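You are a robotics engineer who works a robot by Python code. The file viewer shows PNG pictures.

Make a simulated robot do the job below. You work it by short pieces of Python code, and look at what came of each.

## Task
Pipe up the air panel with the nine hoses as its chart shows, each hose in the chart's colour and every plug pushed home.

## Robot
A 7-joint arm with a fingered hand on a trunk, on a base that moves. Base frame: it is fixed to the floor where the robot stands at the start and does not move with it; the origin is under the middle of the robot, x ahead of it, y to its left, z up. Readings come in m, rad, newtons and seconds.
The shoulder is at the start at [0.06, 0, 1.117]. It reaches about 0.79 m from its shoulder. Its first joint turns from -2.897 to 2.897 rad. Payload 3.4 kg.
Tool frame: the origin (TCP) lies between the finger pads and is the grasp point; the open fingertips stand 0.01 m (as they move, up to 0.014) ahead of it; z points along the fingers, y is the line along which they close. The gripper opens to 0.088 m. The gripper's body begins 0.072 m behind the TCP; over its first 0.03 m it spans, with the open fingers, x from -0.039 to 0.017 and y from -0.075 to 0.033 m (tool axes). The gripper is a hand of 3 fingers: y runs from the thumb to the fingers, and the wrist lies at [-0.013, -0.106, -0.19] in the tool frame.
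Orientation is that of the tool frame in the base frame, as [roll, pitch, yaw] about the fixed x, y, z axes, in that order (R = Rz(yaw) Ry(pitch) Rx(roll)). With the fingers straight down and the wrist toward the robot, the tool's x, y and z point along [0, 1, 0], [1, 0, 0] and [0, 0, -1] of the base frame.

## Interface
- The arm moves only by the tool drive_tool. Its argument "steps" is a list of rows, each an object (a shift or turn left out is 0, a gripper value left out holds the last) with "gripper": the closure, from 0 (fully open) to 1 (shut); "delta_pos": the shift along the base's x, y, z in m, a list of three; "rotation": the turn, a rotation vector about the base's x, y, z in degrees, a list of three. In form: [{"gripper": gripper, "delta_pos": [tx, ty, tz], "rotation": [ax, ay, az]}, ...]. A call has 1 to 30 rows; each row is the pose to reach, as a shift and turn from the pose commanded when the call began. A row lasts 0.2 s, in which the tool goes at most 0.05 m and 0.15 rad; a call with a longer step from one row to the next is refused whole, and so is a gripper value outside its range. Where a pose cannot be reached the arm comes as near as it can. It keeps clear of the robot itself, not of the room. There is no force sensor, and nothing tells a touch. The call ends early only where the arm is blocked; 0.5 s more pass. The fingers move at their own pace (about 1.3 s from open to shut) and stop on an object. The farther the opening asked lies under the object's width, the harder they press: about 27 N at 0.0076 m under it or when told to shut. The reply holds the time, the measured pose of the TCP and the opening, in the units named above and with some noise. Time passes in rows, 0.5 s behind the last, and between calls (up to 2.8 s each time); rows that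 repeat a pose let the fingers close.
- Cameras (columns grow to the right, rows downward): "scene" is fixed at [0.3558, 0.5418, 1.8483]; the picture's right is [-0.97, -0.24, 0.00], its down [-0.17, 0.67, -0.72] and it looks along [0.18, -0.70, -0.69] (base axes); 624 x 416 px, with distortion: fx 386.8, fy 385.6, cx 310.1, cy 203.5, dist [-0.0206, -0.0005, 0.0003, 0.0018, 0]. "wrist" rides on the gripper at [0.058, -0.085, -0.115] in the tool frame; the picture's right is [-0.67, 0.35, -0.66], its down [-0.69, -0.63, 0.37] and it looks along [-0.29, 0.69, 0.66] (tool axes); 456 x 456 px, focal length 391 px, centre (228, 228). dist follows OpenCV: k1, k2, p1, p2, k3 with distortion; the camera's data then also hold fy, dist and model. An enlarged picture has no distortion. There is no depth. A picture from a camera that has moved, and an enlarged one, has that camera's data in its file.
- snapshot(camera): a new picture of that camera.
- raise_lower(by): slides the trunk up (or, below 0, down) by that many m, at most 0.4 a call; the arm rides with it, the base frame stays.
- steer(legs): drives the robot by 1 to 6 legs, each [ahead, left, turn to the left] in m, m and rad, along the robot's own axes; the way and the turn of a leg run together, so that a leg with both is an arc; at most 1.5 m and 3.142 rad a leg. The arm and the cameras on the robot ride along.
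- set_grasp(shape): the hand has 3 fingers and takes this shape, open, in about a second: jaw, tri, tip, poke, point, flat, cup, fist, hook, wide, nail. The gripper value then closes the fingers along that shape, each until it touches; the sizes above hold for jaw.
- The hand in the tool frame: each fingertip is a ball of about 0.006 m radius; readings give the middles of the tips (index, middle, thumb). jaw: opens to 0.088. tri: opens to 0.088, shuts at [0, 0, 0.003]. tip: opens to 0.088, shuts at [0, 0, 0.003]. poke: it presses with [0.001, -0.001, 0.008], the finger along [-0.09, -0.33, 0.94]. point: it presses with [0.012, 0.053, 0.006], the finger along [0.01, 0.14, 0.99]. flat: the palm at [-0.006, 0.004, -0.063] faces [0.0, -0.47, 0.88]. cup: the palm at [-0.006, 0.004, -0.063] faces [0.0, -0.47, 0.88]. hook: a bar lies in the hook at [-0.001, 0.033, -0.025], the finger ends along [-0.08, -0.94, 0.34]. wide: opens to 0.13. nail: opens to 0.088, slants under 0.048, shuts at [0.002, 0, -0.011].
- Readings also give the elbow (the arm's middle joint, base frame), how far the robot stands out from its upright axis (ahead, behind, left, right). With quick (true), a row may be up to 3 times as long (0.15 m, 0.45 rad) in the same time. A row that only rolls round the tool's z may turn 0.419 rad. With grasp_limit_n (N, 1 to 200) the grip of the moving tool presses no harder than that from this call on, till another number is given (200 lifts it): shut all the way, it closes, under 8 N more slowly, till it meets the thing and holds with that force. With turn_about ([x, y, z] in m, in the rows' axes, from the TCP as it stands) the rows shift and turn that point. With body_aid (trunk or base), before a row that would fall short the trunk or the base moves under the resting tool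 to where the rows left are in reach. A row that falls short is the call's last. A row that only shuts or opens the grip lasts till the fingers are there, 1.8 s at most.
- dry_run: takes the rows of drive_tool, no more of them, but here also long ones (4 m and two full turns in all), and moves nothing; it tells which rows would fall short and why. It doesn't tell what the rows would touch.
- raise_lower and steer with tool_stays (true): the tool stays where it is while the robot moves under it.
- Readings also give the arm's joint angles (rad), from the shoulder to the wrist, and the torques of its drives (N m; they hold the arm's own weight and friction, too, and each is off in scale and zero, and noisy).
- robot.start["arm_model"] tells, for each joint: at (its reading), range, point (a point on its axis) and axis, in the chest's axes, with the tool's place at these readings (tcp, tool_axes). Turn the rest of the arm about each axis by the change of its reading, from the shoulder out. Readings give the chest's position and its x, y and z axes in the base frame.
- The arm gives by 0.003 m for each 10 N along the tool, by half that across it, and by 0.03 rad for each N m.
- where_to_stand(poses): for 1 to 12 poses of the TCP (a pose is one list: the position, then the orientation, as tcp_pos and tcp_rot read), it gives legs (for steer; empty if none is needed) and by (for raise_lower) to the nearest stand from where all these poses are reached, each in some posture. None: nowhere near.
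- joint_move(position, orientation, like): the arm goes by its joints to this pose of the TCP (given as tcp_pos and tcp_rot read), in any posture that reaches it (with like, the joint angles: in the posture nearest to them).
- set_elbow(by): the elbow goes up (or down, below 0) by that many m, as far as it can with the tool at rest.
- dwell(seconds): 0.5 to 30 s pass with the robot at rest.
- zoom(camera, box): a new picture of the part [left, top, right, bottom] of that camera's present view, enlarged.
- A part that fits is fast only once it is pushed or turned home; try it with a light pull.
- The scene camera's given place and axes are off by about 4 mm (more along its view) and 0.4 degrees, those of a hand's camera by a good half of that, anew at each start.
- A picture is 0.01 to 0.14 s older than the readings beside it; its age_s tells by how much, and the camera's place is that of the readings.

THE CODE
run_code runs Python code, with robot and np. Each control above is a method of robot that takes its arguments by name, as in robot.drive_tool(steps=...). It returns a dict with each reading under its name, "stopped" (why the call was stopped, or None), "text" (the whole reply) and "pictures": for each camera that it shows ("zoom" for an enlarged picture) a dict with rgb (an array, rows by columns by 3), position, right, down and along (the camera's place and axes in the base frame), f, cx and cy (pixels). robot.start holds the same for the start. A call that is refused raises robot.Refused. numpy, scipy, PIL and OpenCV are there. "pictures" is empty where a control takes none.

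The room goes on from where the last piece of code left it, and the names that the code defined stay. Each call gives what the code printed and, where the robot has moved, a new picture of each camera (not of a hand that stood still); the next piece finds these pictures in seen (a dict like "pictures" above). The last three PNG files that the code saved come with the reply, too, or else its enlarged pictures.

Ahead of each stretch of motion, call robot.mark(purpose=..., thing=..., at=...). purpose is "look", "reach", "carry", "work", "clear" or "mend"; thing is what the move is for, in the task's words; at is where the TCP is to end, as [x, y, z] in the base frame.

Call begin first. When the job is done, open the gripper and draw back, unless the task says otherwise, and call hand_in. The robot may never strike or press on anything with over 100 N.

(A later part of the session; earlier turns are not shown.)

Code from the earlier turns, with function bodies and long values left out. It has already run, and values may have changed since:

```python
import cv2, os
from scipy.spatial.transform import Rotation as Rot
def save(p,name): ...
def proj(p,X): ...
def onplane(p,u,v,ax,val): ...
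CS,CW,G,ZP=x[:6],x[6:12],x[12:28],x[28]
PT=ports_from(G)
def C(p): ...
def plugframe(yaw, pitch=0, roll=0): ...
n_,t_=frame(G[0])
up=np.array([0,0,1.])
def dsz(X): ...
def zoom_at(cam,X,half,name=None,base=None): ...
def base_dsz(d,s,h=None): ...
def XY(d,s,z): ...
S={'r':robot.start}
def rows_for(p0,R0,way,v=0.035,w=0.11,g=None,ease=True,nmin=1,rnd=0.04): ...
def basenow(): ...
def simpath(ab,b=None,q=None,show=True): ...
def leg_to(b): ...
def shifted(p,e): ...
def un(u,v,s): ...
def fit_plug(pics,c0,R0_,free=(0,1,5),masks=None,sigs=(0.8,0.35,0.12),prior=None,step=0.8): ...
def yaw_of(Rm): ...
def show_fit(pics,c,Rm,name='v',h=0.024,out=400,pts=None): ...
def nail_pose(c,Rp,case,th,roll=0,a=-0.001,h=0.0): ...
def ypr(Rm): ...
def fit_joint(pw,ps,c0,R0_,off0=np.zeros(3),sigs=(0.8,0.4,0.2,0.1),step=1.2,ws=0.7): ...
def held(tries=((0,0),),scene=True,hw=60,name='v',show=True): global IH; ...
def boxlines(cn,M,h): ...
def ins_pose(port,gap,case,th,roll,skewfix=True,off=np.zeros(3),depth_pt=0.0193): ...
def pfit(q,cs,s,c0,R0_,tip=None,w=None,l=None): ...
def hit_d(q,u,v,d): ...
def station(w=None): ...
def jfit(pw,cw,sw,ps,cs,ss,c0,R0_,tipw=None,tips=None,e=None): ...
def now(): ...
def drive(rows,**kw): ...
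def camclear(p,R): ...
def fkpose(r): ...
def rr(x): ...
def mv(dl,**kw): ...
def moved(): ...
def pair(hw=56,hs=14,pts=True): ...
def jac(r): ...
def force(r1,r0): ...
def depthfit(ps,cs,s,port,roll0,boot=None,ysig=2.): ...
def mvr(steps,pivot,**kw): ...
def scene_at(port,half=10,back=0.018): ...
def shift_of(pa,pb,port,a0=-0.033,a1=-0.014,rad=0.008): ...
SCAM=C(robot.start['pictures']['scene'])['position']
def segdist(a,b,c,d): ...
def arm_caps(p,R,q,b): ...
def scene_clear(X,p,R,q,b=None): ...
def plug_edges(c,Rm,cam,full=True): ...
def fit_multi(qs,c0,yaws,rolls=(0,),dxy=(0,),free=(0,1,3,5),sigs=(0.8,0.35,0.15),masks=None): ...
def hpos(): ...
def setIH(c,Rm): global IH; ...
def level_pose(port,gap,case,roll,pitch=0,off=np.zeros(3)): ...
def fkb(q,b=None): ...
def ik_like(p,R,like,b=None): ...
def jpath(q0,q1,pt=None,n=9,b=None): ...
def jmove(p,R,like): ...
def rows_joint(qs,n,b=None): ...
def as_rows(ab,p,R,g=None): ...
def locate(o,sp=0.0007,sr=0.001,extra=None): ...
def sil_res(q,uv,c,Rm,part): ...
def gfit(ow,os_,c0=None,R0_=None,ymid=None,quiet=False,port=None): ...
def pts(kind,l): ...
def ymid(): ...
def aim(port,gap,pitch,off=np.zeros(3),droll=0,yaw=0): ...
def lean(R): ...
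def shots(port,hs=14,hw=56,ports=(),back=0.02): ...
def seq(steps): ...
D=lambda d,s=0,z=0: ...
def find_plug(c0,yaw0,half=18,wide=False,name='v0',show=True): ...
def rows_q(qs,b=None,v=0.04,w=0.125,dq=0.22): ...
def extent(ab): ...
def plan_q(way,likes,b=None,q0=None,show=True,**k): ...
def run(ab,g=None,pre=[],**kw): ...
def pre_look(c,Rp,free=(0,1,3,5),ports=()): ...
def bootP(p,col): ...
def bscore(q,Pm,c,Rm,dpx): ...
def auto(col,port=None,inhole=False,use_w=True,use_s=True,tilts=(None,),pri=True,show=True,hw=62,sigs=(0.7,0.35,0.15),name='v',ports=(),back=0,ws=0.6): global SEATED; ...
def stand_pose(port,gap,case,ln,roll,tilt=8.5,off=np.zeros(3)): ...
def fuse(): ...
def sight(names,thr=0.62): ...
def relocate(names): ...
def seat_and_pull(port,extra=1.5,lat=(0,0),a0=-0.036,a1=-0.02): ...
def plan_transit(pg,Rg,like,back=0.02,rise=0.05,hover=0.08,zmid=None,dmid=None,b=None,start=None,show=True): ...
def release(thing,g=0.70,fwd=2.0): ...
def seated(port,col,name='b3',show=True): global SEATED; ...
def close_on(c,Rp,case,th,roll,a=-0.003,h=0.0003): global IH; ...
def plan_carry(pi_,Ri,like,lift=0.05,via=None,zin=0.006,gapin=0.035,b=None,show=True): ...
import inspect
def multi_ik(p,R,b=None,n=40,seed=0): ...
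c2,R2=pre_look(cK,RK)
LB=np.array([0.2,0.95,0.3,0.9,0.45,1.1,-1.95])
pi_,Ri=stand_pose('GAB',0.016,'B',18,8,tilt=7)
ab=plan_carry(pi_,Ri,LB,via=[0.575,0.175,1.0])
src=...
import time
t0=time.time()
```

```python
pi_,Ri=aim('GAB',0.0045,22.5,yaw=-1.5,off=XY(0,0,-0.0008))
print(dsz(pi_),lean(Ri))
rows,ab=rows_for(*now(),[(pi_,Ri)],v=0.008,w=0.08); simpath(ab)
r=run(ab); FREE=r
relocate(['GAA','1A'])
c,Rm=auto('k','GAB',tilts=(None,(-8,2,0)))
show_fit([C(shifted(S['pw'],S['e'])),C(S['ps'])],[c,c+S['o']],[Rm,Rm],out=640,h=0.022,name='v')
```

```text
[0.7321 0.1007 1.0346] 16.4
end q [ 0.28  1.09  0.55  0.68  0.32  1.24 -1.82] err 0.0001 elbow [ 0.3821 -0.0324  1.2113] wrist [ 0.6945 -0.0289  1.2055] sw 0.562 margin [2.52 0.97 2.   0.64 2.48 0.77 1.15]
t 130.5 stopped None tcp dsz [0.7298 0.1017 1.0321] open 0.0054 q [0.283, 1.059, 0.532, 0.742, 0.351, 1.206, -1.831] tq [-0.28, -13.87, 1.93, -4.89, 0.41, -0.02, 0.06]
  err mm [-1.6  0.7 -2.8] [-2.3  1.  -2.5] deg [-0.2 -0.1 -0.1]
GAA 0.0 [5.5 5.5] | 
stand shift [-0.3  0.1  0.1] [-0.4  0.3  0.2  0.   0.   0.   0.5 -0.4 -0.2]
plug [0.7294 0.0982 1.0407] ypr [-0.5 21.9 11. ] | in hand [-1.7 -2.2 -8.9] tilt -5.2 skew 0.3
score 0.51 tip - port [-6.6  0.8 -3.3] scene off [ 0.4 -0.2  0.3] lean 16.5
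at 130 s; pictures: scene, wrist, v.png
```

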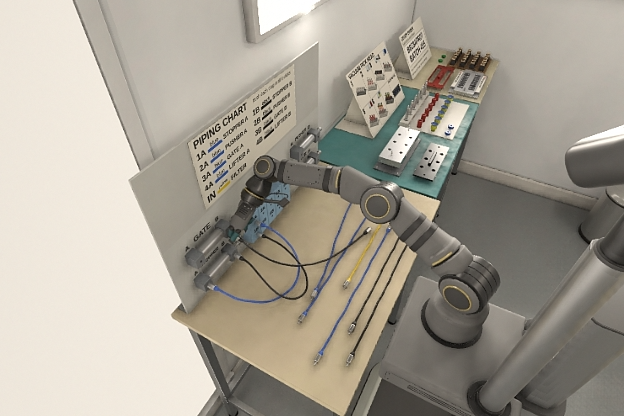

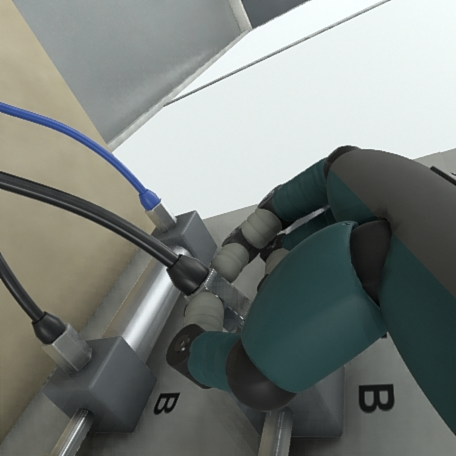

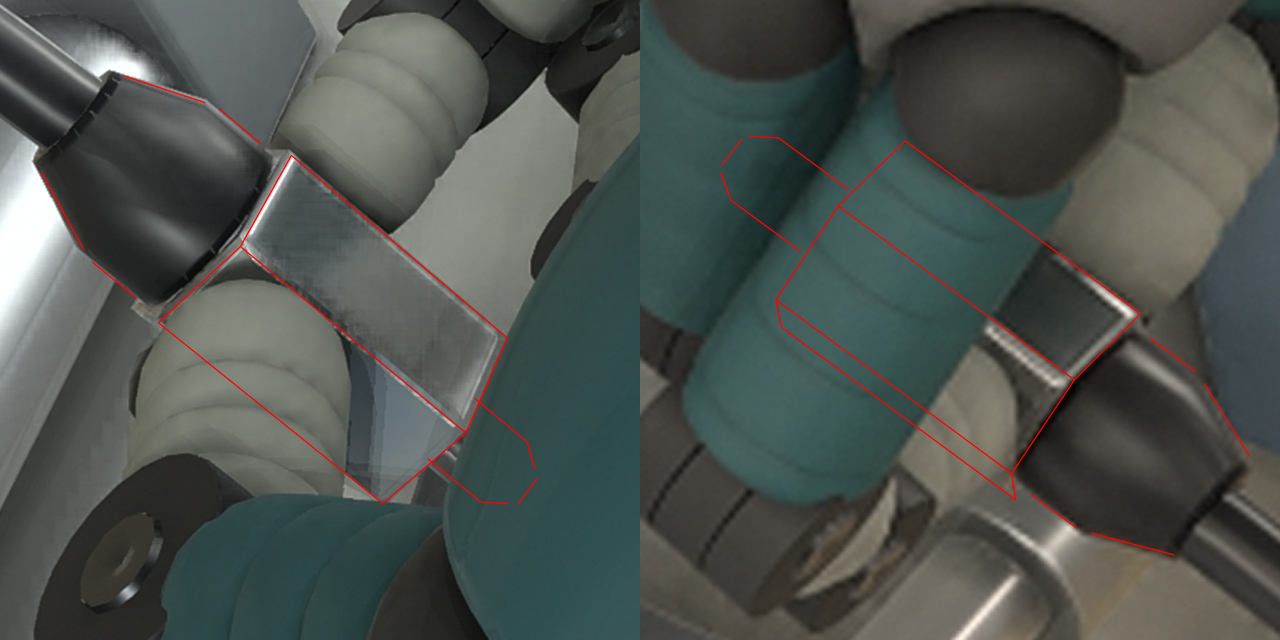

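```python
robot.mark(purpose='work',thing='black hose, plug into GATE B',at=[float(a) for a in now()[0]+XY(0.017,-0.001,0.011)])
r=mv([(2.5,-0.4,1.4),(5.2,-0.8,2.7)]); moved(); print(force(r,FREE)); fuse()
c,Rm=auto('k','GAB')
```

```text
t 131.4 stopped None tcp dsz [0.7372 0.0998 1.036 ] open 0.0054 q [0.253, 1.107, 0.522, 0.634, 0.34, 1.255, -1.808] tq [-0.46, -13.96, 1.92, -4.9, 0.46, 0.01, 0.04]
moved fk [ 6.4 -1.4  3.2] tcp [ 7.4 -1.9  3.9]
[-0.1  0.2  0.1]
plug [0.7369 0.0967 1.0443] ypr [-2.1 22.9 11.7] | in hand [-2.  -2.2 -8.7] tilt -6.3 skew -1.1
score 0.55 tip - port [ 0.5 -1.2  0.5] scene off [-0.1 -0.1  0. ] lean 16.6
at 131 s; pictures: scene, wrist, v.png
```

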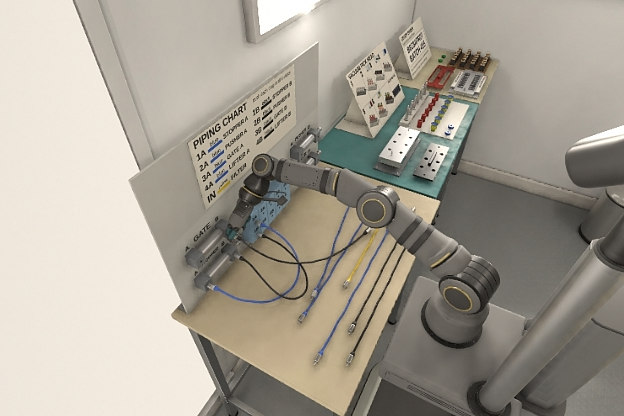

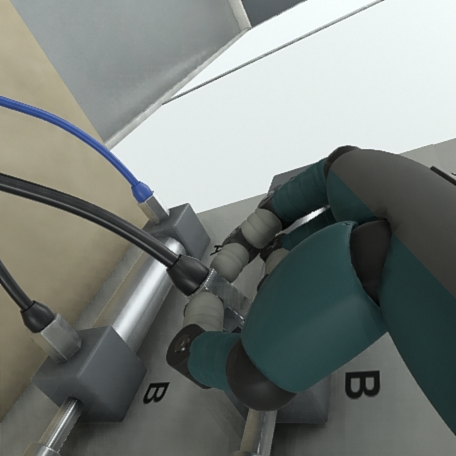

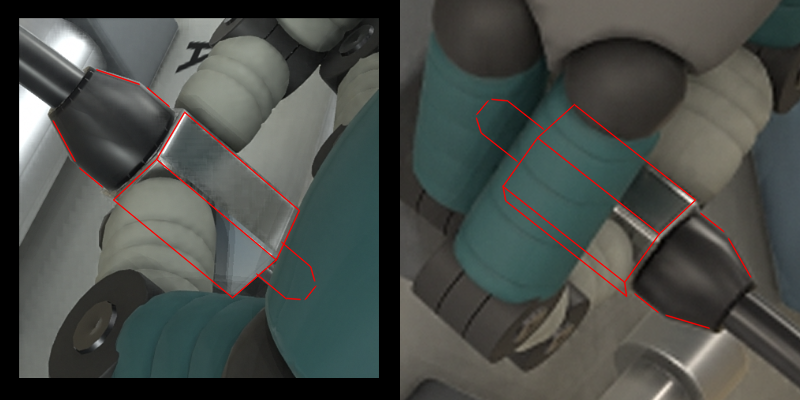

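```python
PIN=np.array([0.003,-0.002,-0.0105])
r=mvr([(2.2,0.6,0.4,t_*0),(4.2,0.6,1.3,t_*0),(4.1,0.6,3.2,t_*-1.5),(3.6,0.6,5.2,t_*-3.5),(3.3,0.6,7.2,t_*-5.5),(3.3,0.6,8.6,t_*-7)],PIN); moved(); print(force(r,FREE)); fuse()
c,Rm=auto('k','GAB',tilts=((20,0),(12,0),(3,0)),inhole=True,pri=False)
```

```text
t 133.1 stopped None tcp dsz [0.7404 0.1029 1.0425] open 0.0037 q [0.325, 1.005, 0.567, 0.845, 0.37, 1.094, -1.936] tq [2.57, -17.95, 2.42, -7.97, 0.74, -1.1, -0.17]
moved fk [3.5 1.7 5.9] tcp [3.2 3.  6.5]
[ 2.9 -3.7  6.8]
0.65 [-6.8 10.5 20. ]; 0.65 [-7.  10.5 20.1]; 0.65 [-6.8 10.6 20. ]; plug [0.7378 0.0997 1.0485] ypr [-7.  10.5 20.1] | in hand [-0.2 -1.8 -7.1] tilt 11.7 skew -8.9
score 0.65 tip - port [2.4 0.1 0.8] scene off [-0.1 -0.1  0.1] lean 23.0
at 133 s; pictures: scene, wrist, v.png
```

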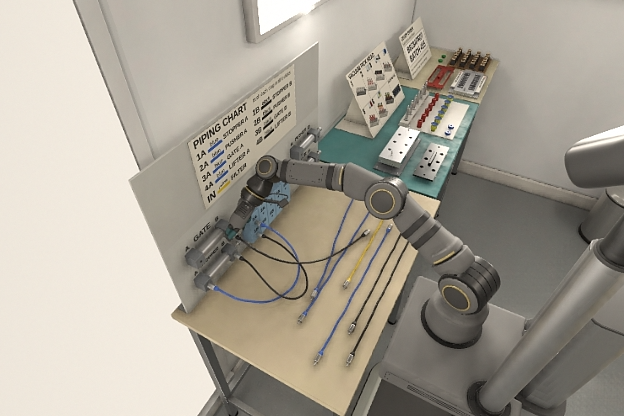

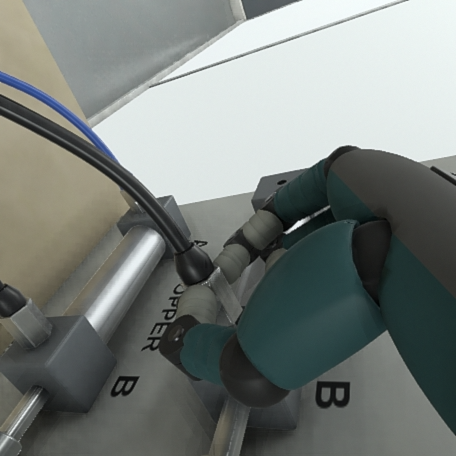

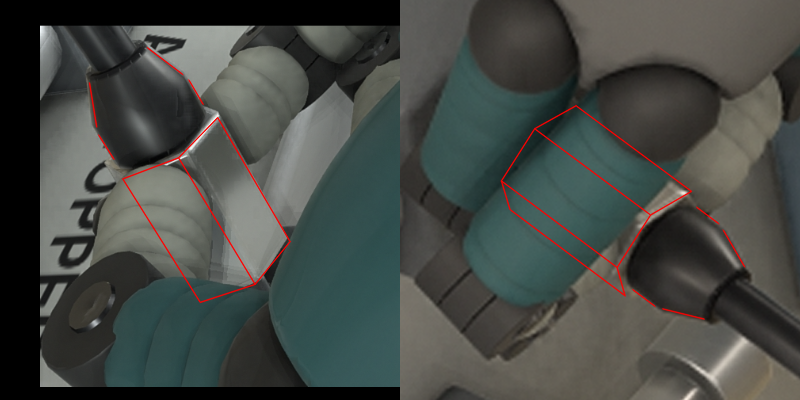

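```python
r=mv([(0.4,-1.5,1.0),(0.8,-3,2.0),(1.2,-4.0,2.8)]); moved(); print(force(r,FREE)); fuse()
c,Rm=auto('k','GAB',tilts=(None,(20,-3)),inhole=True,pri=False)
```

```text
t 134.3 stopped None tcp dsz [0.7417 0.101  1.0453] open 0.003 q [0.321, 1.016, 0.565, 0.813, 0.368, 1.117, -1.93] tq [3.05, -16.9, 1.69, -8.69, 0.46, -1.65, -0.2]
moved fk [ 1.4 -2.5  3.2] tcp [ 1.3 -1.8  2.8]
[ 6.  -4.3  5.4]
plug [0.7382 0.098  1.0514] ypr [ 0.4  1.4 20.9] | in hand [ 0.6 -1.9 -7.6] tilt 21.8 skew -2.7
score 0.64 tip - port [3.5 0.8 0.8] scene off [ 0.3 -0.1  0.2] lean 23.1
at 134 s; pictures: scene, wrist, v.png
```

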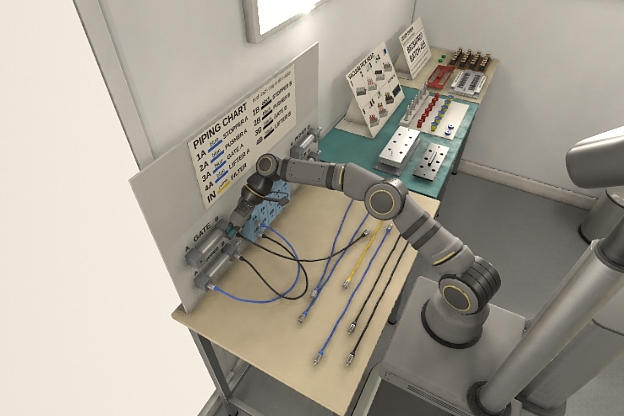

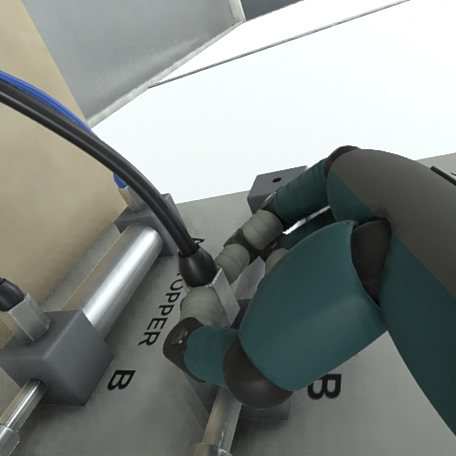

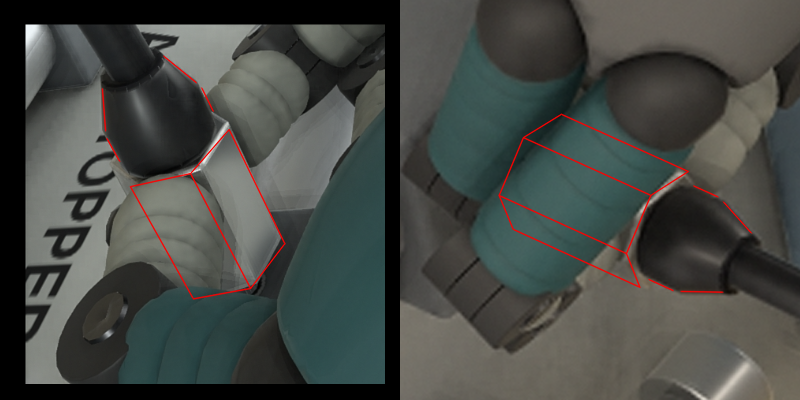

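```python
r=mv([(3,0.1,-0.5),(6,0.2,-0.9),(9,0.3,-1.1),(11.5,0.3,-1.2)]); moved(); print(force(r,FREE)); fuse()
c,Rm=auto('k','GAB',tilts=(None,(20,-3,-15)),inhole=True,pri=False,back=0.002)
```

```text
t 135.8 stopped None tcp dsz [0.748  0.1    1.0464] open 0.003 q [0.279, 1.077, 0.55, 0.691, 0.351, 1.166, -1.908] tq [3.39, -18.51, 1.98, -9.89, 0.79, -3.75, -0.53]
moved fk [ 8.5  0.7 -0.7] tcp [ 6.3 -1.1  1.1]
[15.9 -3.   5.3]
plug [0.7447 0.0974 1.0515] ypr [-3.1  1.1  9.3] | in hand [ 1.3 -1.6 -6.8] tilt 21.6 skew -6.3
score 0.74 tip - port [ 9.7 -0.8  0.6] scene off [-0.2 -0.  -0.1] lean 23.0
at 136 s; pictures: scene, wrist, v.png
```

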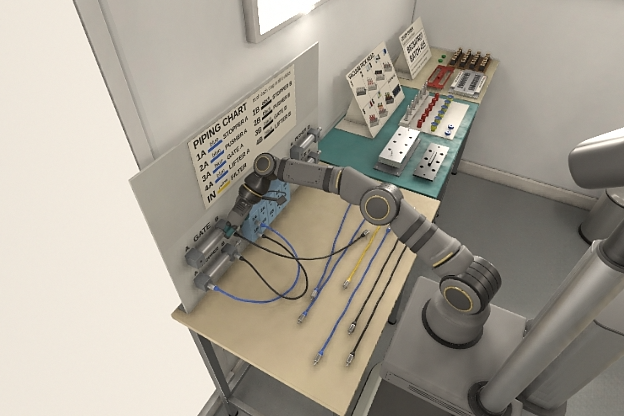

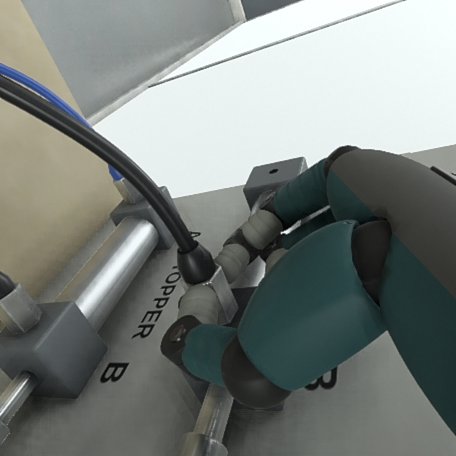

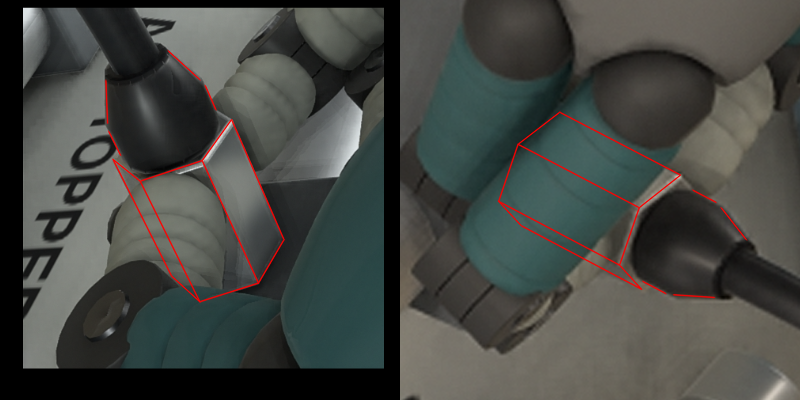

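```python
ok=seat_and_pull('GAB',extra=1.5,lat=(0.5,-0.5)); fuse()
c,Rm=auto('k','GAB',inhole=True,pri=False,back=-0.001,name='v1')
sc=C(robot.snapshot(camera='scene')['pictures']['scene']); X=onplane(sc,368,231,2,ZP); print(dsz(X))
p=zoom_at('scene',X,60); save(p,'v0')
```

```text
t 136.6 stopped None tcp dsz [0.7495 0.1006 1.0451] open 0.0043 q [0.271, 1.093, 0.548, 0.66, 0.347, 1.182, -1.902] tq [4.06, -18.21, 1.07, -10.87, 0.42, -4.13, -0.51]
press [17.9 -4.5  5. ] (array([0.03, 0.23]), np.float64(0.998))
t 137.7 stopped None tcp dsz [0.7472 0.098  1.0447] open 0.0031 q [0.312, 1.03, 0.562, 0.782, 0.363, 1.122, -1.927] tq [1.75, -15.9, 2.1, -4.92, 0.35, 0.77, 0.11]
pull [-5.7 -3.5  3.8] (array([-2.62,  2.16]), np.float64(0.95))
plug [0.7448 0.0965 1.0505] ypr [1.  3.5 5.3] | in hand [ 0.2 -0.8 -6.4] tilt 19.9 skew -1.7
score 0.74 tip - port [ 9.8 -0.5  0.4] scene off [-0.2 -0.2  0.1] lean 23.2
[ 0.4672 -0.2456  0.8686]
at 138 s; pictures: scene, wrist, v.png, v1.png, v0.png
```

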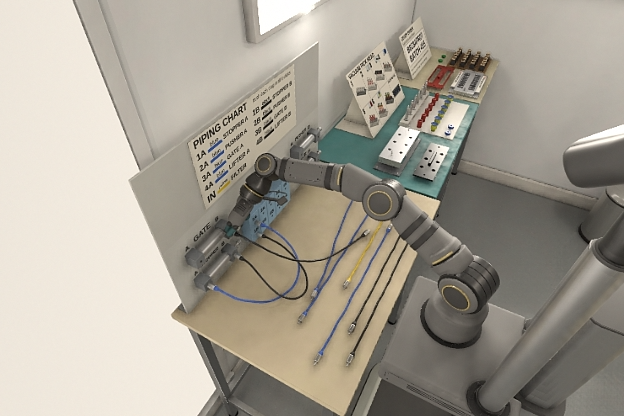

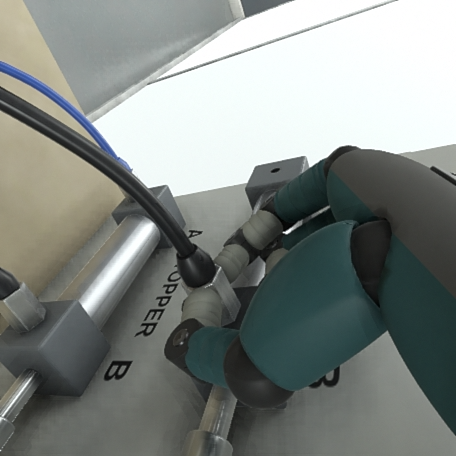

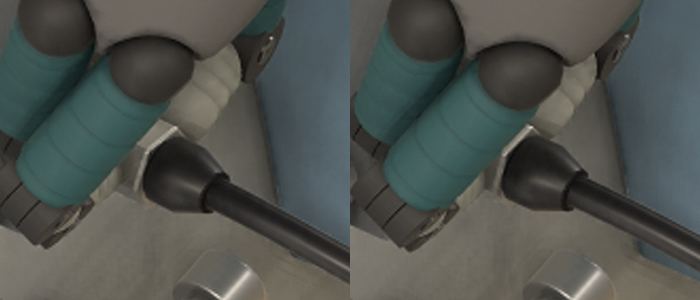

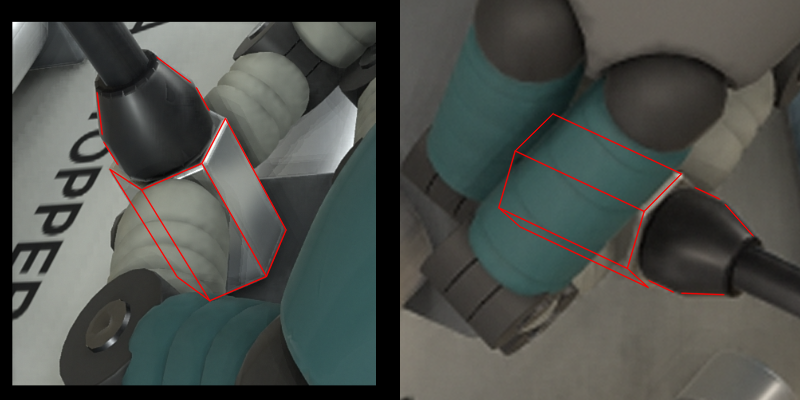

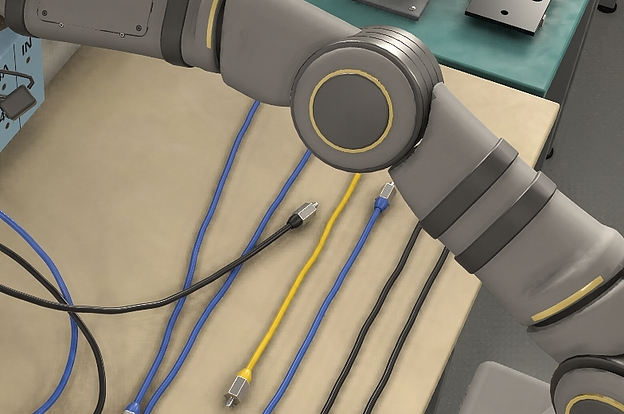

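```python
q=C(p); X=onplane(q,306,213,2,ZP); X2=onplane(q,270,240,2,ZP); yw=np.arctan2(*(X-X2)[[1,0]]); print(dsz(X),np.degrees(yw-G[0]))
cK,RK=find_plug(X,yw,wide=True,half=22)
def topview(cen,half=0.08,out=640,z=0.865,name='v',marks=(),pic=None):
    """the table as seen from above: d up, s to the left"""
    px=half*387/np.linalg.norm(cen-SCAM)*1.5
    ps=zoom_at('scene',cen,int(px)) if pic is None else pic; q=C(ps); c0=dsz(cen)
    g=np.linspace(half,-half,out); Dd,Ss=np.meshgrid(g+c0[0],g+c0[1],indexing='ij')
    Xs=Dd[...,None]*n_+Ss[...,None]*t_+up*z; v=Xs-q['position']; w=v@q['along']
    U=q['cx']+q['f']*(v@q['right'])/w; V=q['cy']+q['f']*(v@q['down'])/w
    im=cv2.remap(np.asarray(ps['rgb']).astype(np.uint8),U.astype(np.float32),V.astype(np.float32),cv2.INTER_CUBIC)
    tp=lambda X:(int((c0[1]+half-dsz(X)[1])/(2*half)*out),int((c0[0]+half-dsz(X)[0])/(2*half)*out))
    st=0.02 if half<0.12 else 0.05
    for a in np.arange(np.ceil((c0[0]-half)/st)*st,c0[0]+half,st): y=tp(XY(a,0,0))[1]; cv2.line(im,(0,y),(8,y),(255,0,0),1); cv2.putText(im,'%.2f'%a,(10,y+4),0,0.4,(255,0,0),1)
    for a in np.arange(np.ceil((c0[1]-half)/st)*st,c0[1]+half,st): x=tp(XY(0,a,0))[0]; cv2.line(im,(x,out-8),(x,out),(255,0,0),1); cv2.putText(im,'%.2f'%a,(x-16,out-12),0,0.4,(255,0,0),1)
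    for X,r in marks: cv2.circle(im,tp(X),int(r/(2*half)*out),(0,255,0),1)
    save(im,name); return im
def fmarks(pg,Rg,op=0.02):
    return [(pg+Rg@np.array(a),r) for a,r in (((0.001,op,-0.0105),0.006),((0.001,-op,-0.011),0.006),((0.001,-op-0.018,-0.011),0.007))]
pg,Rg=nail_pose(cK,RK,'B',21,roll=-2,a=-0.003,h=0.0)
topview(cK,marks=fmarks(pg,Rg));
```

```text
[ 0.4687 -0.2353  0.8686] -109.08118845324144
plug on table [ 0.4674 -0.2316  0.8686] [-109.6   -0.     0. ] 0.37
at 138 s; pictures: v0.png, v.png
```

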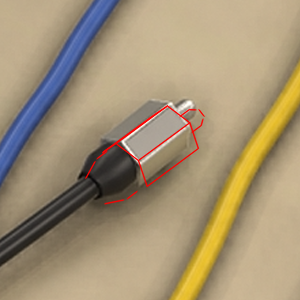

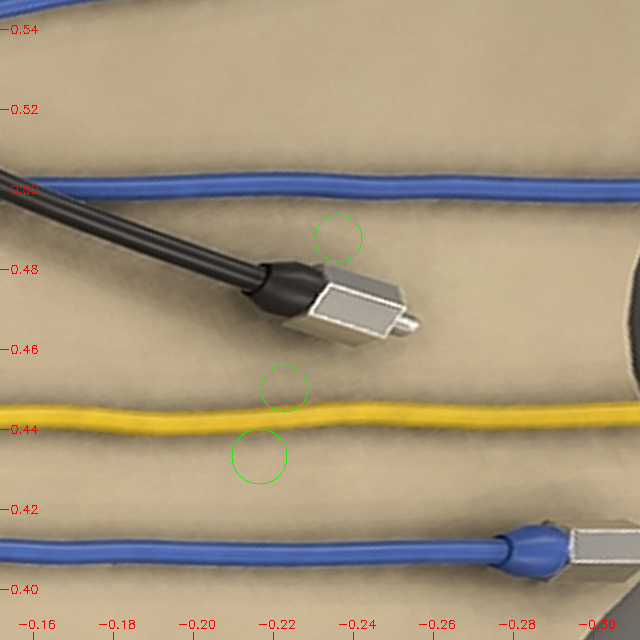

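```python
def find_plug2(c0,yaw0,half=16,name='v0',rolls=(0,15,30,45),free=(0,1,3,5),z=None):
    ps=zoom_at('scene',c0,half); q=C(ps); res=[]
    for ro in rolls:
        zz=(ZP+0.0079*np.cos(np.radians(30-abs((ro+30)%60-30)))-0.00685) if z is None else z
        v=c0-q['position']; cc=q['position']+v*(zz-q['position'][2])/v[2]
        c,Rp,sc=fit_multi([q],cc,[yaw0],rolls=(ro,),dxy=(-0.0015,0,0.0015),free=free,sigs=(1.0,0.5,0.25,0.15)); res.append((sc,c,Rp)); print(ro,round(sc,2),np.round(dsz(c),4),ypr(Rp))
    sc,c,Rp=max(res,key=lambda o:o[0]); show_fit([q],c,Rp,h=0.03,out=400,name=name); return c,Rp
cK,RK=find_plug2(XY(0.4705,-0.2415,0.865)+(SCAM-XY(0.4705,-0.2415,0.865))*0.004,yw,free=(0,1,3,4,5))
```

```text
0 0.48 [ 0.4698 -0.2332  0.8685] [-108.5    0.7  -34.3]
15 0.48 [ 0.4695 -0.2322  0.8697] [-108.4    0.7  -34.3]
30 0.48 [ 0.4694 -0.2317  0.8704] [-108.4    0.6   25.7]
45 0.48 [ 0.4693 -0.2316  0.8704] [-108.4    0.6   25.7]
at 138 s; pictures: v0.png
```

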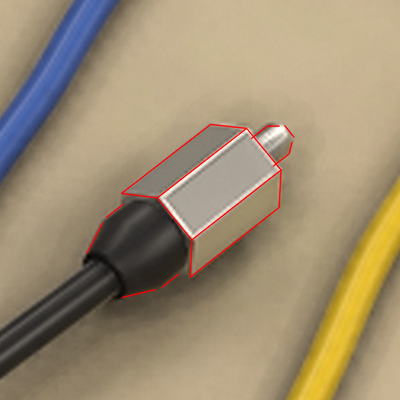

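```python
SR=base_dsz(0.075,-0.24); bn=basenow(); bR=np.array([*SR,bn[3]])
pg,Rg=nail_pose(cK,plugframe(yaw_of(RK)),'B',21,roll=-9,a=-0.003,h=0.010)
q0=np.array(S['r']['joint angles'])
for q in sorted(multi_ik(pg,Rg,b=bR,n=14),key=lambda q:np.abs(q-q0).sum())[:5]: print('  ',np.round(q,2),np.round(dsz(fkb(q,bR)[2][3]),3) )
for ln,ro in ((20,-5),(22,-5),(22,-15)):
    pi_,Ri=stand_pose('3B',-0.016,'B',ln,ro,tilt=ln); q,e=ik_like(pi_,Ri,LB,bR); P_=fkb(q,bR)[2]
    print('ins',ln,ro,np.round(q,2),round(e,4),'sw',np.linalg.norm(P_[5]-P_[1]).round(3),round(scene_clear(PT['3B']-n_*0.03,pi_,Ri,q,bR),4))
print(leg_to(SR))
topview(XY(0.54,0.05,0.865),half=0.2,name='v');
```

```text
[-0.04  0.44  0.26  2.32  1.7  -0.64 -1.4 ] [ 0.276 -0.226  1.339]
   [-1.37  0.88 -1.11  2.32  0.78  0.26 -0.07] [ 0.208 -0.04   1.272]
   [-1.28  0.76 -1.02  2.32  0.26  0.2   0.39] [ 0.219 -0.064  1.294]
   [ 0.14  0.47  0.45  2.32 -1.49  0.71  1.75] [ 0.282 -0.246  1.336]
   [-1.19  0.67 -0.92  2.32 -0.26  0.2   0.86] [ 0.228 -0.085  1.309]
ins 20 -5 [-0.01  1.25  0.23  0.6   0.39  0.99 -1.82] 0.0 sw 0.566 0.0166
ins 22 -5 [ 0.01  1.2   0.25  0.71  0.4   0.91 -1.87] 0.0001 sw 0.56 0.0149
ins 22 -15 [-0.1   1.21  0.14  0.64  0.29  0.94 -1.75] 0.0 sw 0.564 0.0106
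[-0.006477427077163252, -0.25673413226345815, -0.005364377855835656]
at 138 s; pictures: v.png
```

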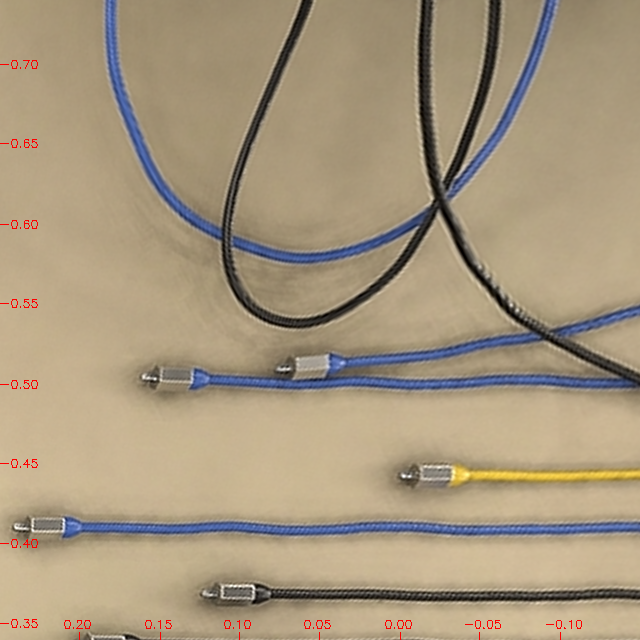

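```python
print(robot.start['stands out'], robot.start.get('text','')[:10])
p=robot.zoom(camera='scene',box=[330,230,570,390])['pictures']['zoom']; q=C(p)
im=np.ascontiguousarray(np.asarray(p['rgb']).astype(np.uint8))
def pl(im,q,Xs,col):
    uv=np.array([proj(q,X) for X in Xs]); cv2.polylines(im,[uv.round().astype(np.int32)],False,col,1,cv2.LINE_AA)
pl(im,q,[XY(0.334,-0.469,0),XY(0.334,-0.469,0.83)],(255,0,0))
for z in (0.3,):
    pl(im,q,[XY(0.081+a,0.017+b,z) for a,b in ((0.245,0.276),(0.245,-0.276),(-0.278,-0.276))],(0,255,0))
save(cv2.resize(im,None,fx=1.6,fy=1.6,interpolation=cv2.INTER_CUBIC),'v')
p0=robot.start['pictures']['scene']; save(cv2.resize(np.asarray(p0['rgb']).astype(np.uint8),None,fx=2,fy=2,interpolation=cv2.INTER_CUBIC),'v0')
```

```text
[0.245, 0.245, 0.237, 0.307] t: 0.0
tcp
at 138 s; pictures: v.png, v0.png
```

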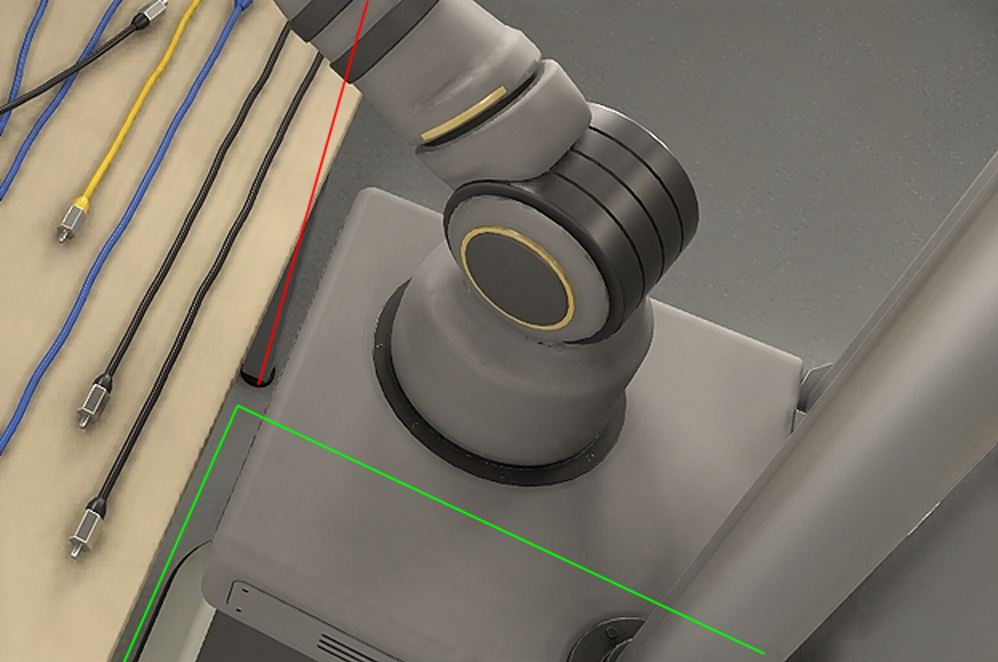

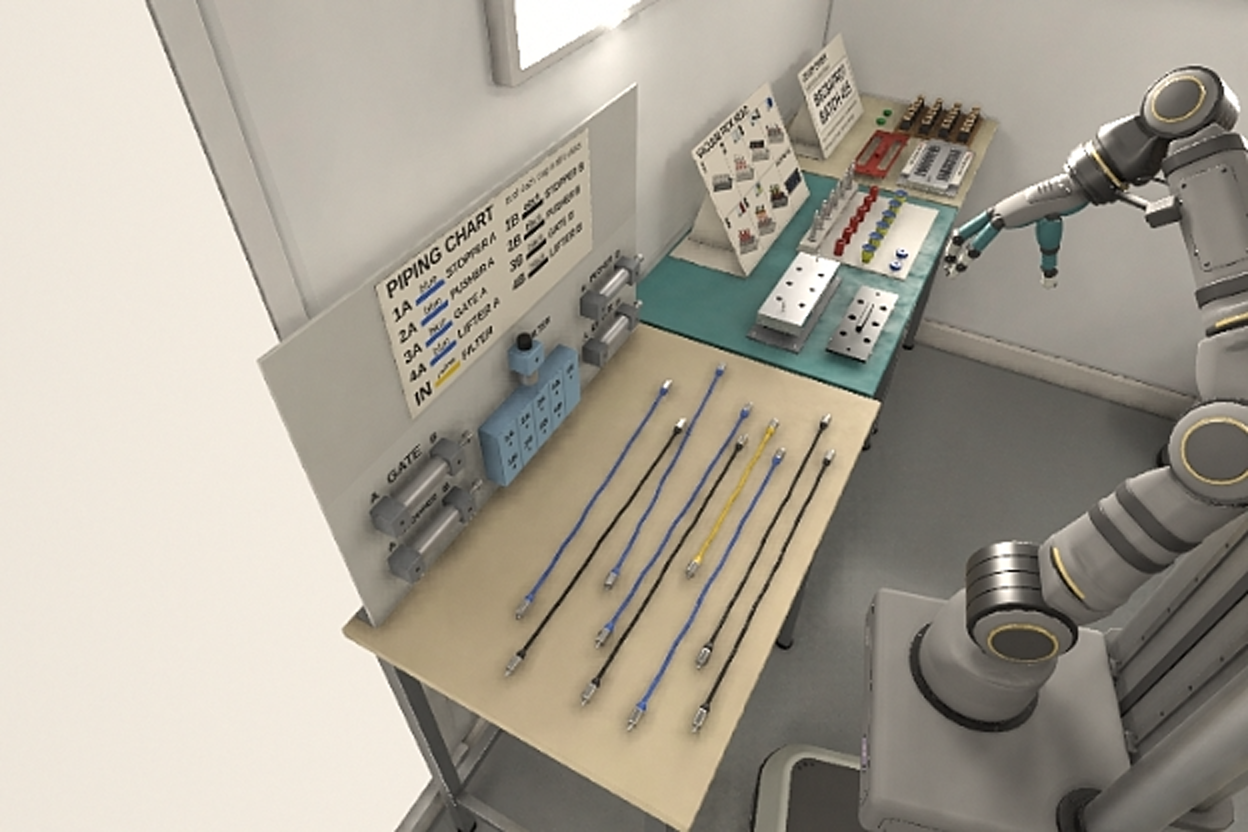

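```python
def virt(pw,Rw,bT):
    """a pose meant for the stand bT, as it lies for the present stand"""
    bn=basenow(); dR=Rot.from_euler('z',bn[2]-bT[2]).as_matrix()
    return dR@(pw-np.array([bT[0],bT[1],0]))+np.array([bn[0],bn[1],0]),dR@Rw
ph,Rh=virt(pg+up*0.115,Rg,bR); print(dsz(ph))
p,R=now()
for lk in ([-0.04,0.35,0.26,2.3,1.5,-0.45,-1.4],[0.5,0.5,0.8,2.3,1.5,-0.8,-1.4]):
    qh,_=ik_like(ph,Rh,np.array(lk)); print(np.round(qh,2))
pr=p-n_*0.03-R[:,2]*0.045
ab=plan_q([(pr,R),(ph,Rh)],[None,[0.1,0.35,0.4,2.3,1.4,-0.5,-1.4]],v=0.045,w=0.14,dq=0.26)
print(np.round([dsz(a[0]) for a in ab[::2]],3).tolist())
print(robot.dry_run(steps=as_rows(ab,p,R))['text']); simpath(ab)
```

```text
[0.4738 0.0254 0.9861]
[-0.01  0.04  0.29  2.31  2.26 -0.74 -2.02]
[ 0.57  0.06  0.88  2.31  2.22 -0.76 -1.99]
18 rows; postures [[0.47, 0.76, 0.62, 1.15, 0.44, 1.06, -1.96], [0.12, 0.03, 0.43, 2.32, 2.26, -0.75, -2.0]]
 front [0.741 0.711 0.721 0.721 0.711 0.689 0.652 0.6   0.538] 
 low [1.056 1.093 1.1   1.094 1.077 1.055 1.031 1.01  0.989]
[[0.735, 0.096, 1.06], [0.709, 0.131, 1.101], [0.716, 0.165, 1.113], [0.713, 0.169, 1.108], [0.696, 0.153, 1.09], [0.665, 0.125, 1.064], [0.619, 0.092, 1.035], [0.559, 0.059, 1.009], [0.491, 0.031, 0.99]]
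every row is in reach
fingertips at the last pose, as now bent (base frame): [[0.473, -0.097, 0.992], [0.472, -0.089, 1.035], [0.457, -0.082, 0.997]]
end q [-1.71  0.9  -1.65  2.31  0.69  0.65 -0.15] err 0.0002 elbow [0.1476 0.2221 1.281 ] wrist [0.4189 0.1025 1.1822] sw 0.297 margin [1.16 1.09 0.92 0.26 1.89 0.89 1.07]
at 138 s; pictures: scene, wrist
```

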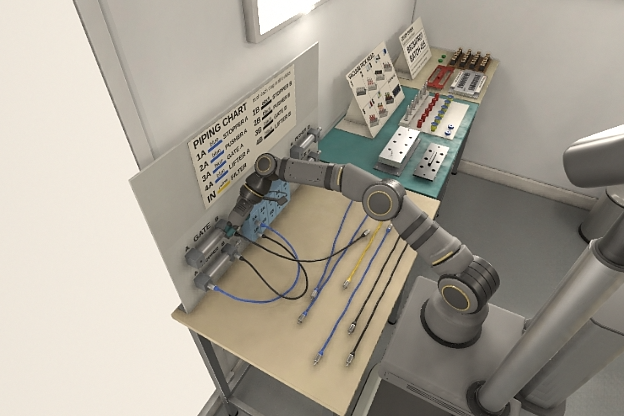

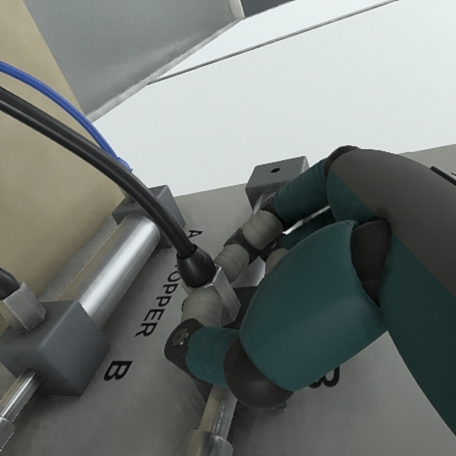

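```python
for q in sorted(multi_ik(pg,Rg,n=14),key=lambda q:np.abs(q-q0).sum())[:5]: print('  ',np.round(q,2),np.round(dsz(fkb(q)[2][3]),3) )
ab=plan_transit(pg,Rg,[0.6,0.6,0.1,2.2,0.3,-0.3,-1.5],zmid=1.07,dmid=0.60,back=0.025,rise=0.045)
p,R=now(); print(robot.dry_run(steps=as_rows(ab,p,R))['text']); simpath(ab)
```

```text
[ 0.75  0.5   0.18  2.19  1.08 -0.26 -1.57] [ 0.26  -0.083  1.33 ]
   [ 0.36  0.5  -0.22  2.19  0.67 -0.13 -1.03] [ 0.285 -0.044  1.329]
   [ 0.22  0.52 -0.37  2.19  0.23 -0.1  -0.55] [ 0.294 -0.029  1.327]
   [-0.34  0.81 -0.98  2.19  1.98  0.36 -2.01] [0.342 0.059 1.282]
   [ 0.15  0.54 -0.45  2.19 -0.11 -0.1  -0.18] [ 0.299 -0.02   1.324]
19 rows; postures [[0.45, 0.78, 0.62, 1.11, 0.43, 1.07, -1.95], [0.09, 0.29, -0.15, 1.64, 0.29, 0.88, -1.21], [-0.22, 0.32, -0.84, 2.22, 0.38, 0.14, -0.71], [0.22, 0.51, -0.36, 2.21, 0.26, -0.11, -0.58]]
 front [0.741 0.696 0.678 0.661 0.641 0.625 0.599 0.561 0.517 0.517] 
 low [1.057 1.068 1.054 1.055 1.06  1.028 0.992 0.965 0.929 0.87 ]
[[0.735, 0.096, 1.061], [0.689, 0.075, 1.067], [0.664, 0.036, 1.054], [0.636, -0.01, 1.057], [0.606, -0.057, 1.063], [0.584, -0.103, 1.031], [0.554, -0.15, 0.995], [0.513, -0.196, 0.967], [0.468, -0.238, 0.93], [0.468, -0.233, 0.871]]
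every row is in reach
fingertips at the last pose, as now bent (base frame): [[0.402, -0.346, 0.877], [0.401, -0.338, 0.92], [0.387, -0.331, 0.882]]
end q [ 0.09  0.56 -0.5   2.19 -0.34 -0.11  0.06] err 0.0002 elbow [ 0.3029 -0.014   1.3226] wrist [ 0.4135 -0.1561  1.0672] sw 0.326 margin [2.42 1.09 1.96 0.37 2.48 0.88 1.08]
at 138 s; pictures: scene, wrist
```

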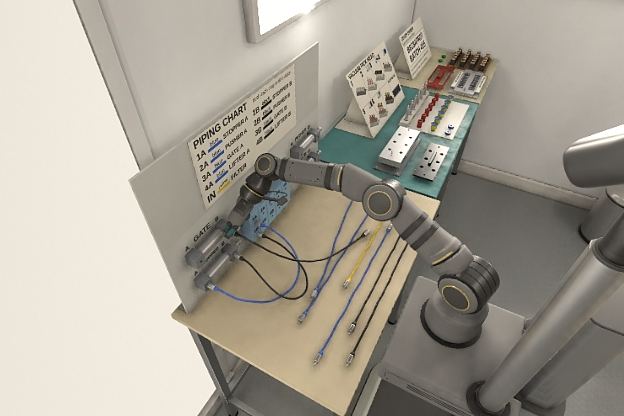

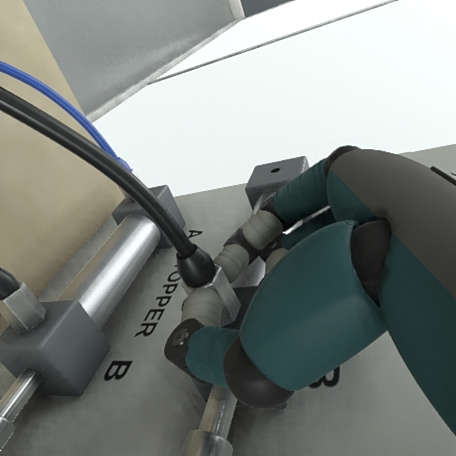

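```python
release('black hose, plug in GATE B',fwd=2.0)
ab=plan_transit(pg,Rg,[0.6,0.6,0.1,2.2,0.3,-0.3,-1.5],zmid=1.075,dmid=0.60,back=0.02,rise=0.06,show=False)
print(np.round([dsz(a[0]) for a in ab[:6]],3).tolist())
robot.mark(purpose='reach',thing='black hose, plug for 3B',at=[float(a) for a in pg])
r=run(ab); fuse()
cK2,RK2=find_plug2(cK,yaw_of(RK),rolls=(26,),free=(0,1,3,5))
c2,R2=pre_look(cK,RK)
seated('GAB','k')
```

```text
t 138.8 stopped None tcp dsz [0.7464 0.0974 1.047 ] open 0.023 q [0.309, 1.033, 0.56, 0.773, 0.361, 1.127, -1.923] tq [-0.15, -14.09, 2.37, -4.51, 0.44, -0.1, 0.0]
[[0.736, 0.094, 1.064], [0.708, 0.088, 1.091], [0.69, 0.075, 1.083], [0.678, 0.059, 1.072], [0.665, 0.039, 1.066], [0.652, 0.016, 1.064]]
t 143.2 stopped None tcp dsz [ 0.4695 -0.2333  0.8713] open 0.0266 q [0.066, 0.557, -0.517, 2.192, -0.295, -0.101, 0.04] tq [0.06, -8.8, -1.43, -2.92, 0.03, -0.35, -0.06]
  err mm [0.6 0.8 1.2] [1.4 0.2 0.2] deg [-0.1  0.  -0.2]
26 0.33 [ 0.4705 -0.2329  0.8689] [-105.8    1.4   32. ]
plug [ 0.4683 -0.2312  0.8704] [-2.146 -0.012  0.479] 0.33 tips mm [[-2.8, 22.7, -2.5], [-3.8, -8.2, 20.1]]
GAB depth 8.5 yaw,pitch [1.4 1.8] score 0.59
at 143 s; pictures: scene, wrist, v0.png, v.png, b3.png
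```

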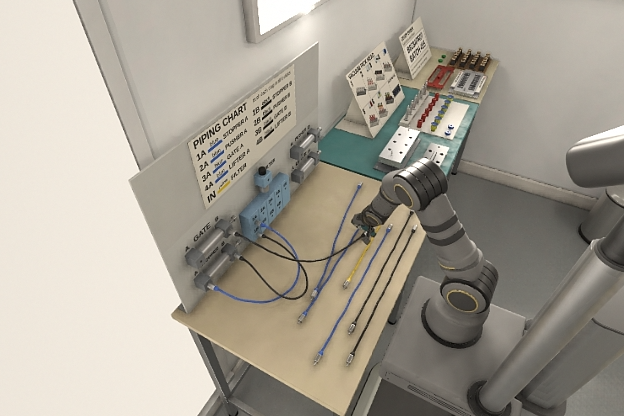

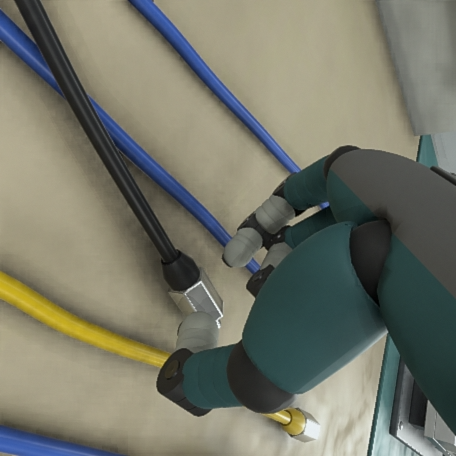

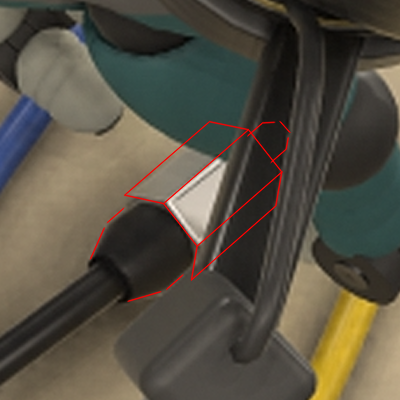

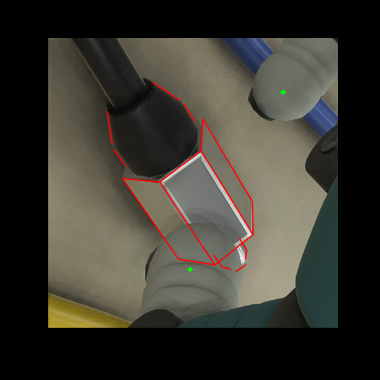

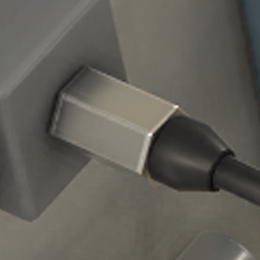

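```python
r=close_on(c2,R2,'B',21,-9,a=-0.0035,h=-0.0004)
c,Rm=auto('k',pri=False,use_s=True)
pi_,Ri=stand_pose('3B',0.03,'B',21,-8,tilt=12)
ab=plan_carry(pi_,Ri,[0.5,0.9,0.2,1.1,0.5,0.9,-2.1],via=[0.58,-0.17,0.94],gapin=0.03)
p,R=now(); print(robot.dry_run(steps=as_rows(ab,p,R))['text']); simpath(ab)
```

```text
t 145.8 stopped None tcp dsz [ 0.4681 -0.2341  0.8623] open 0.0099 q [0.08, 0.586, -0.508, 2.196, -0.297, -0.143, 0.038] tq [0.15, -6.99, -1.27, -1.25, -0.06, 0.46, -0.06]
[[0.0018, 0.0096, -0.0102], [-0.007, -0.003, -0.0451], [0.0022, -0.0141, -0.0124]] err [ 2.  -1.9  1.3] [ 1.  -1.5  1.6]
plug [ 0.4704 -0.2339  0.8664] ypr [-106.6   -6.8   16.8] | in hand [-0.7  0.9 -4.5] tilt 27.6 skew 2.4
21 rows; postures [[0.08, 0.4, -0.52, 2.22, -0.34, 0.01, -0.0], [0.22, 0.59, -0.14, 1.64, 0.02, 0.65, -1.06], [0.55, 0.94, 0.26, 1.16, 0.46, 1.03, -2.35], [0.49, 1.08, 0.24, 0.91, 0.44, 1.11, -2.29]]
 front [0.518 0.534 0.567 0.597 0.621 0.635 0.645 0.655 0.666 0.678 0.711] 
 low [0.876 0.913 0.917 0.922 0.929 0.926 0.918 0.915 0.918 0.926 0.923]
[[0.471, -0.234, 0.881], [0.487, -0.233, 0.92], [0.516, -0.223, 0.926], [0.545, -0.204, 0.932], [0.572, -0.179, 0.94], [0.593, -0.16, 0.937], [0.61, -0.145, 0.928], [0.63, -0.13, 0.923], [0.65, -0.116, 0.924], [0.671, -0.105, 0.932], [0.705, -0.103, 0.928]]
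every row is in reach
fingertips at the last pose, as now bent (base frame): [[0.652, -0.264, 0.929], [0.646, -0.271, 0.966], [0.646, -0.286, 0.934]]
end q [ 0.72  1.22  0.8   0.88 -0.16  1.09 -2.06] err 0.0002 elbow [ 0.3487 -0.1304  1.1849] wrist [ 0.6494 -0.1839  1.1188] sw 0.546 margin [2.03 0.84 1.76 0.37 2.44 0.92 0.94]
at 146 s; pictures: scene, wrist, v.png
```

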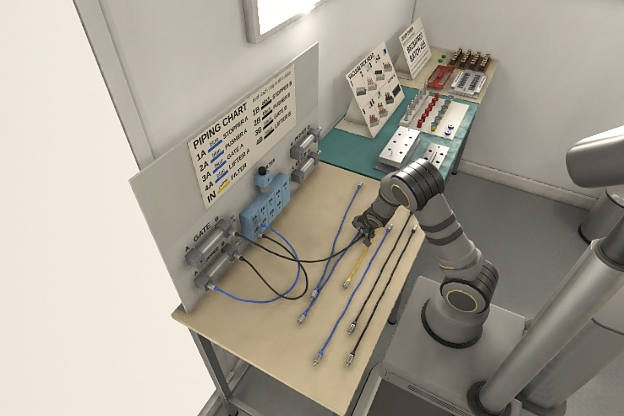

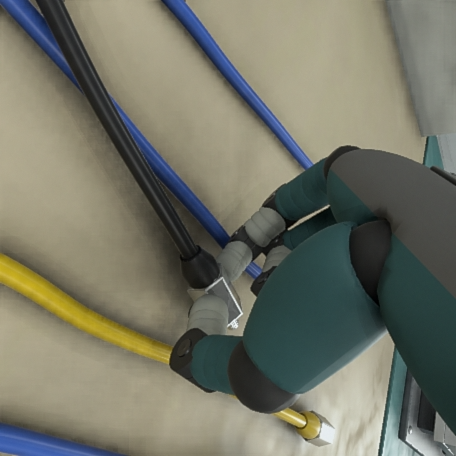

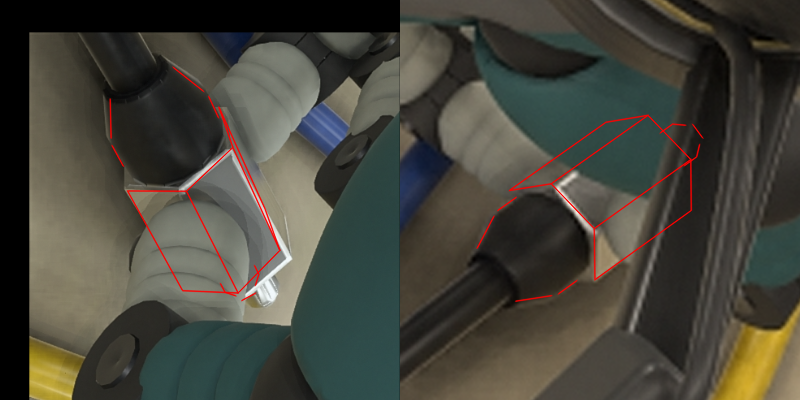

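```python
pw=shifted(S['pw'],S['e']); best=None
for ro in (20,26,34):
    cc,RR,sc=fit_plug([C(pw)],c2,plugframe(yaw_of(R2),0,np.radians(ro)),free=(0,1,3,4,5)); print(dsz(cc),ypr(RR),sc)
    if best is None or sc>best[0]: best=(sc,cc,RR)
_,cc,RR=best; setIH(cc,RR); p,R=now()
tips=p+np.array(S['r']['fingertips'])[[0,2]]@R.T; print(np.round((tips-cc)@RR*1000,1), np.round(tips[:,2],4))
show_fit([C(pw),C(S['ps'])],[cc,cc],[RR,RR],out=520,h=0.026,name='v',pts=tips)
```

```text
[ 0.4677 -0.2297  0.8704] [-112.6   -2.5   13.8] 0.3173795205894918
[ 0.4677 -0.2297  0.8704] [-112.7   -2.4   13.8] 0.31750958695777626
[ 0.4677 -0.2297  0.8704] [-112.7   -2.4   13.8] 0.3174968030895621
plug [ 0.4677 -0.2297  0.8704] ypr [-112.7   -2.4   13.8] | in hand [ 1.  -3.6 -8.7] tilt 24.2 skew -4.2
[[-2.3 12.4 -4.1]
 [-1.8 -8.8  6.8]] [0.8694 0.8749]
at 146 s; pictures: v.png
```

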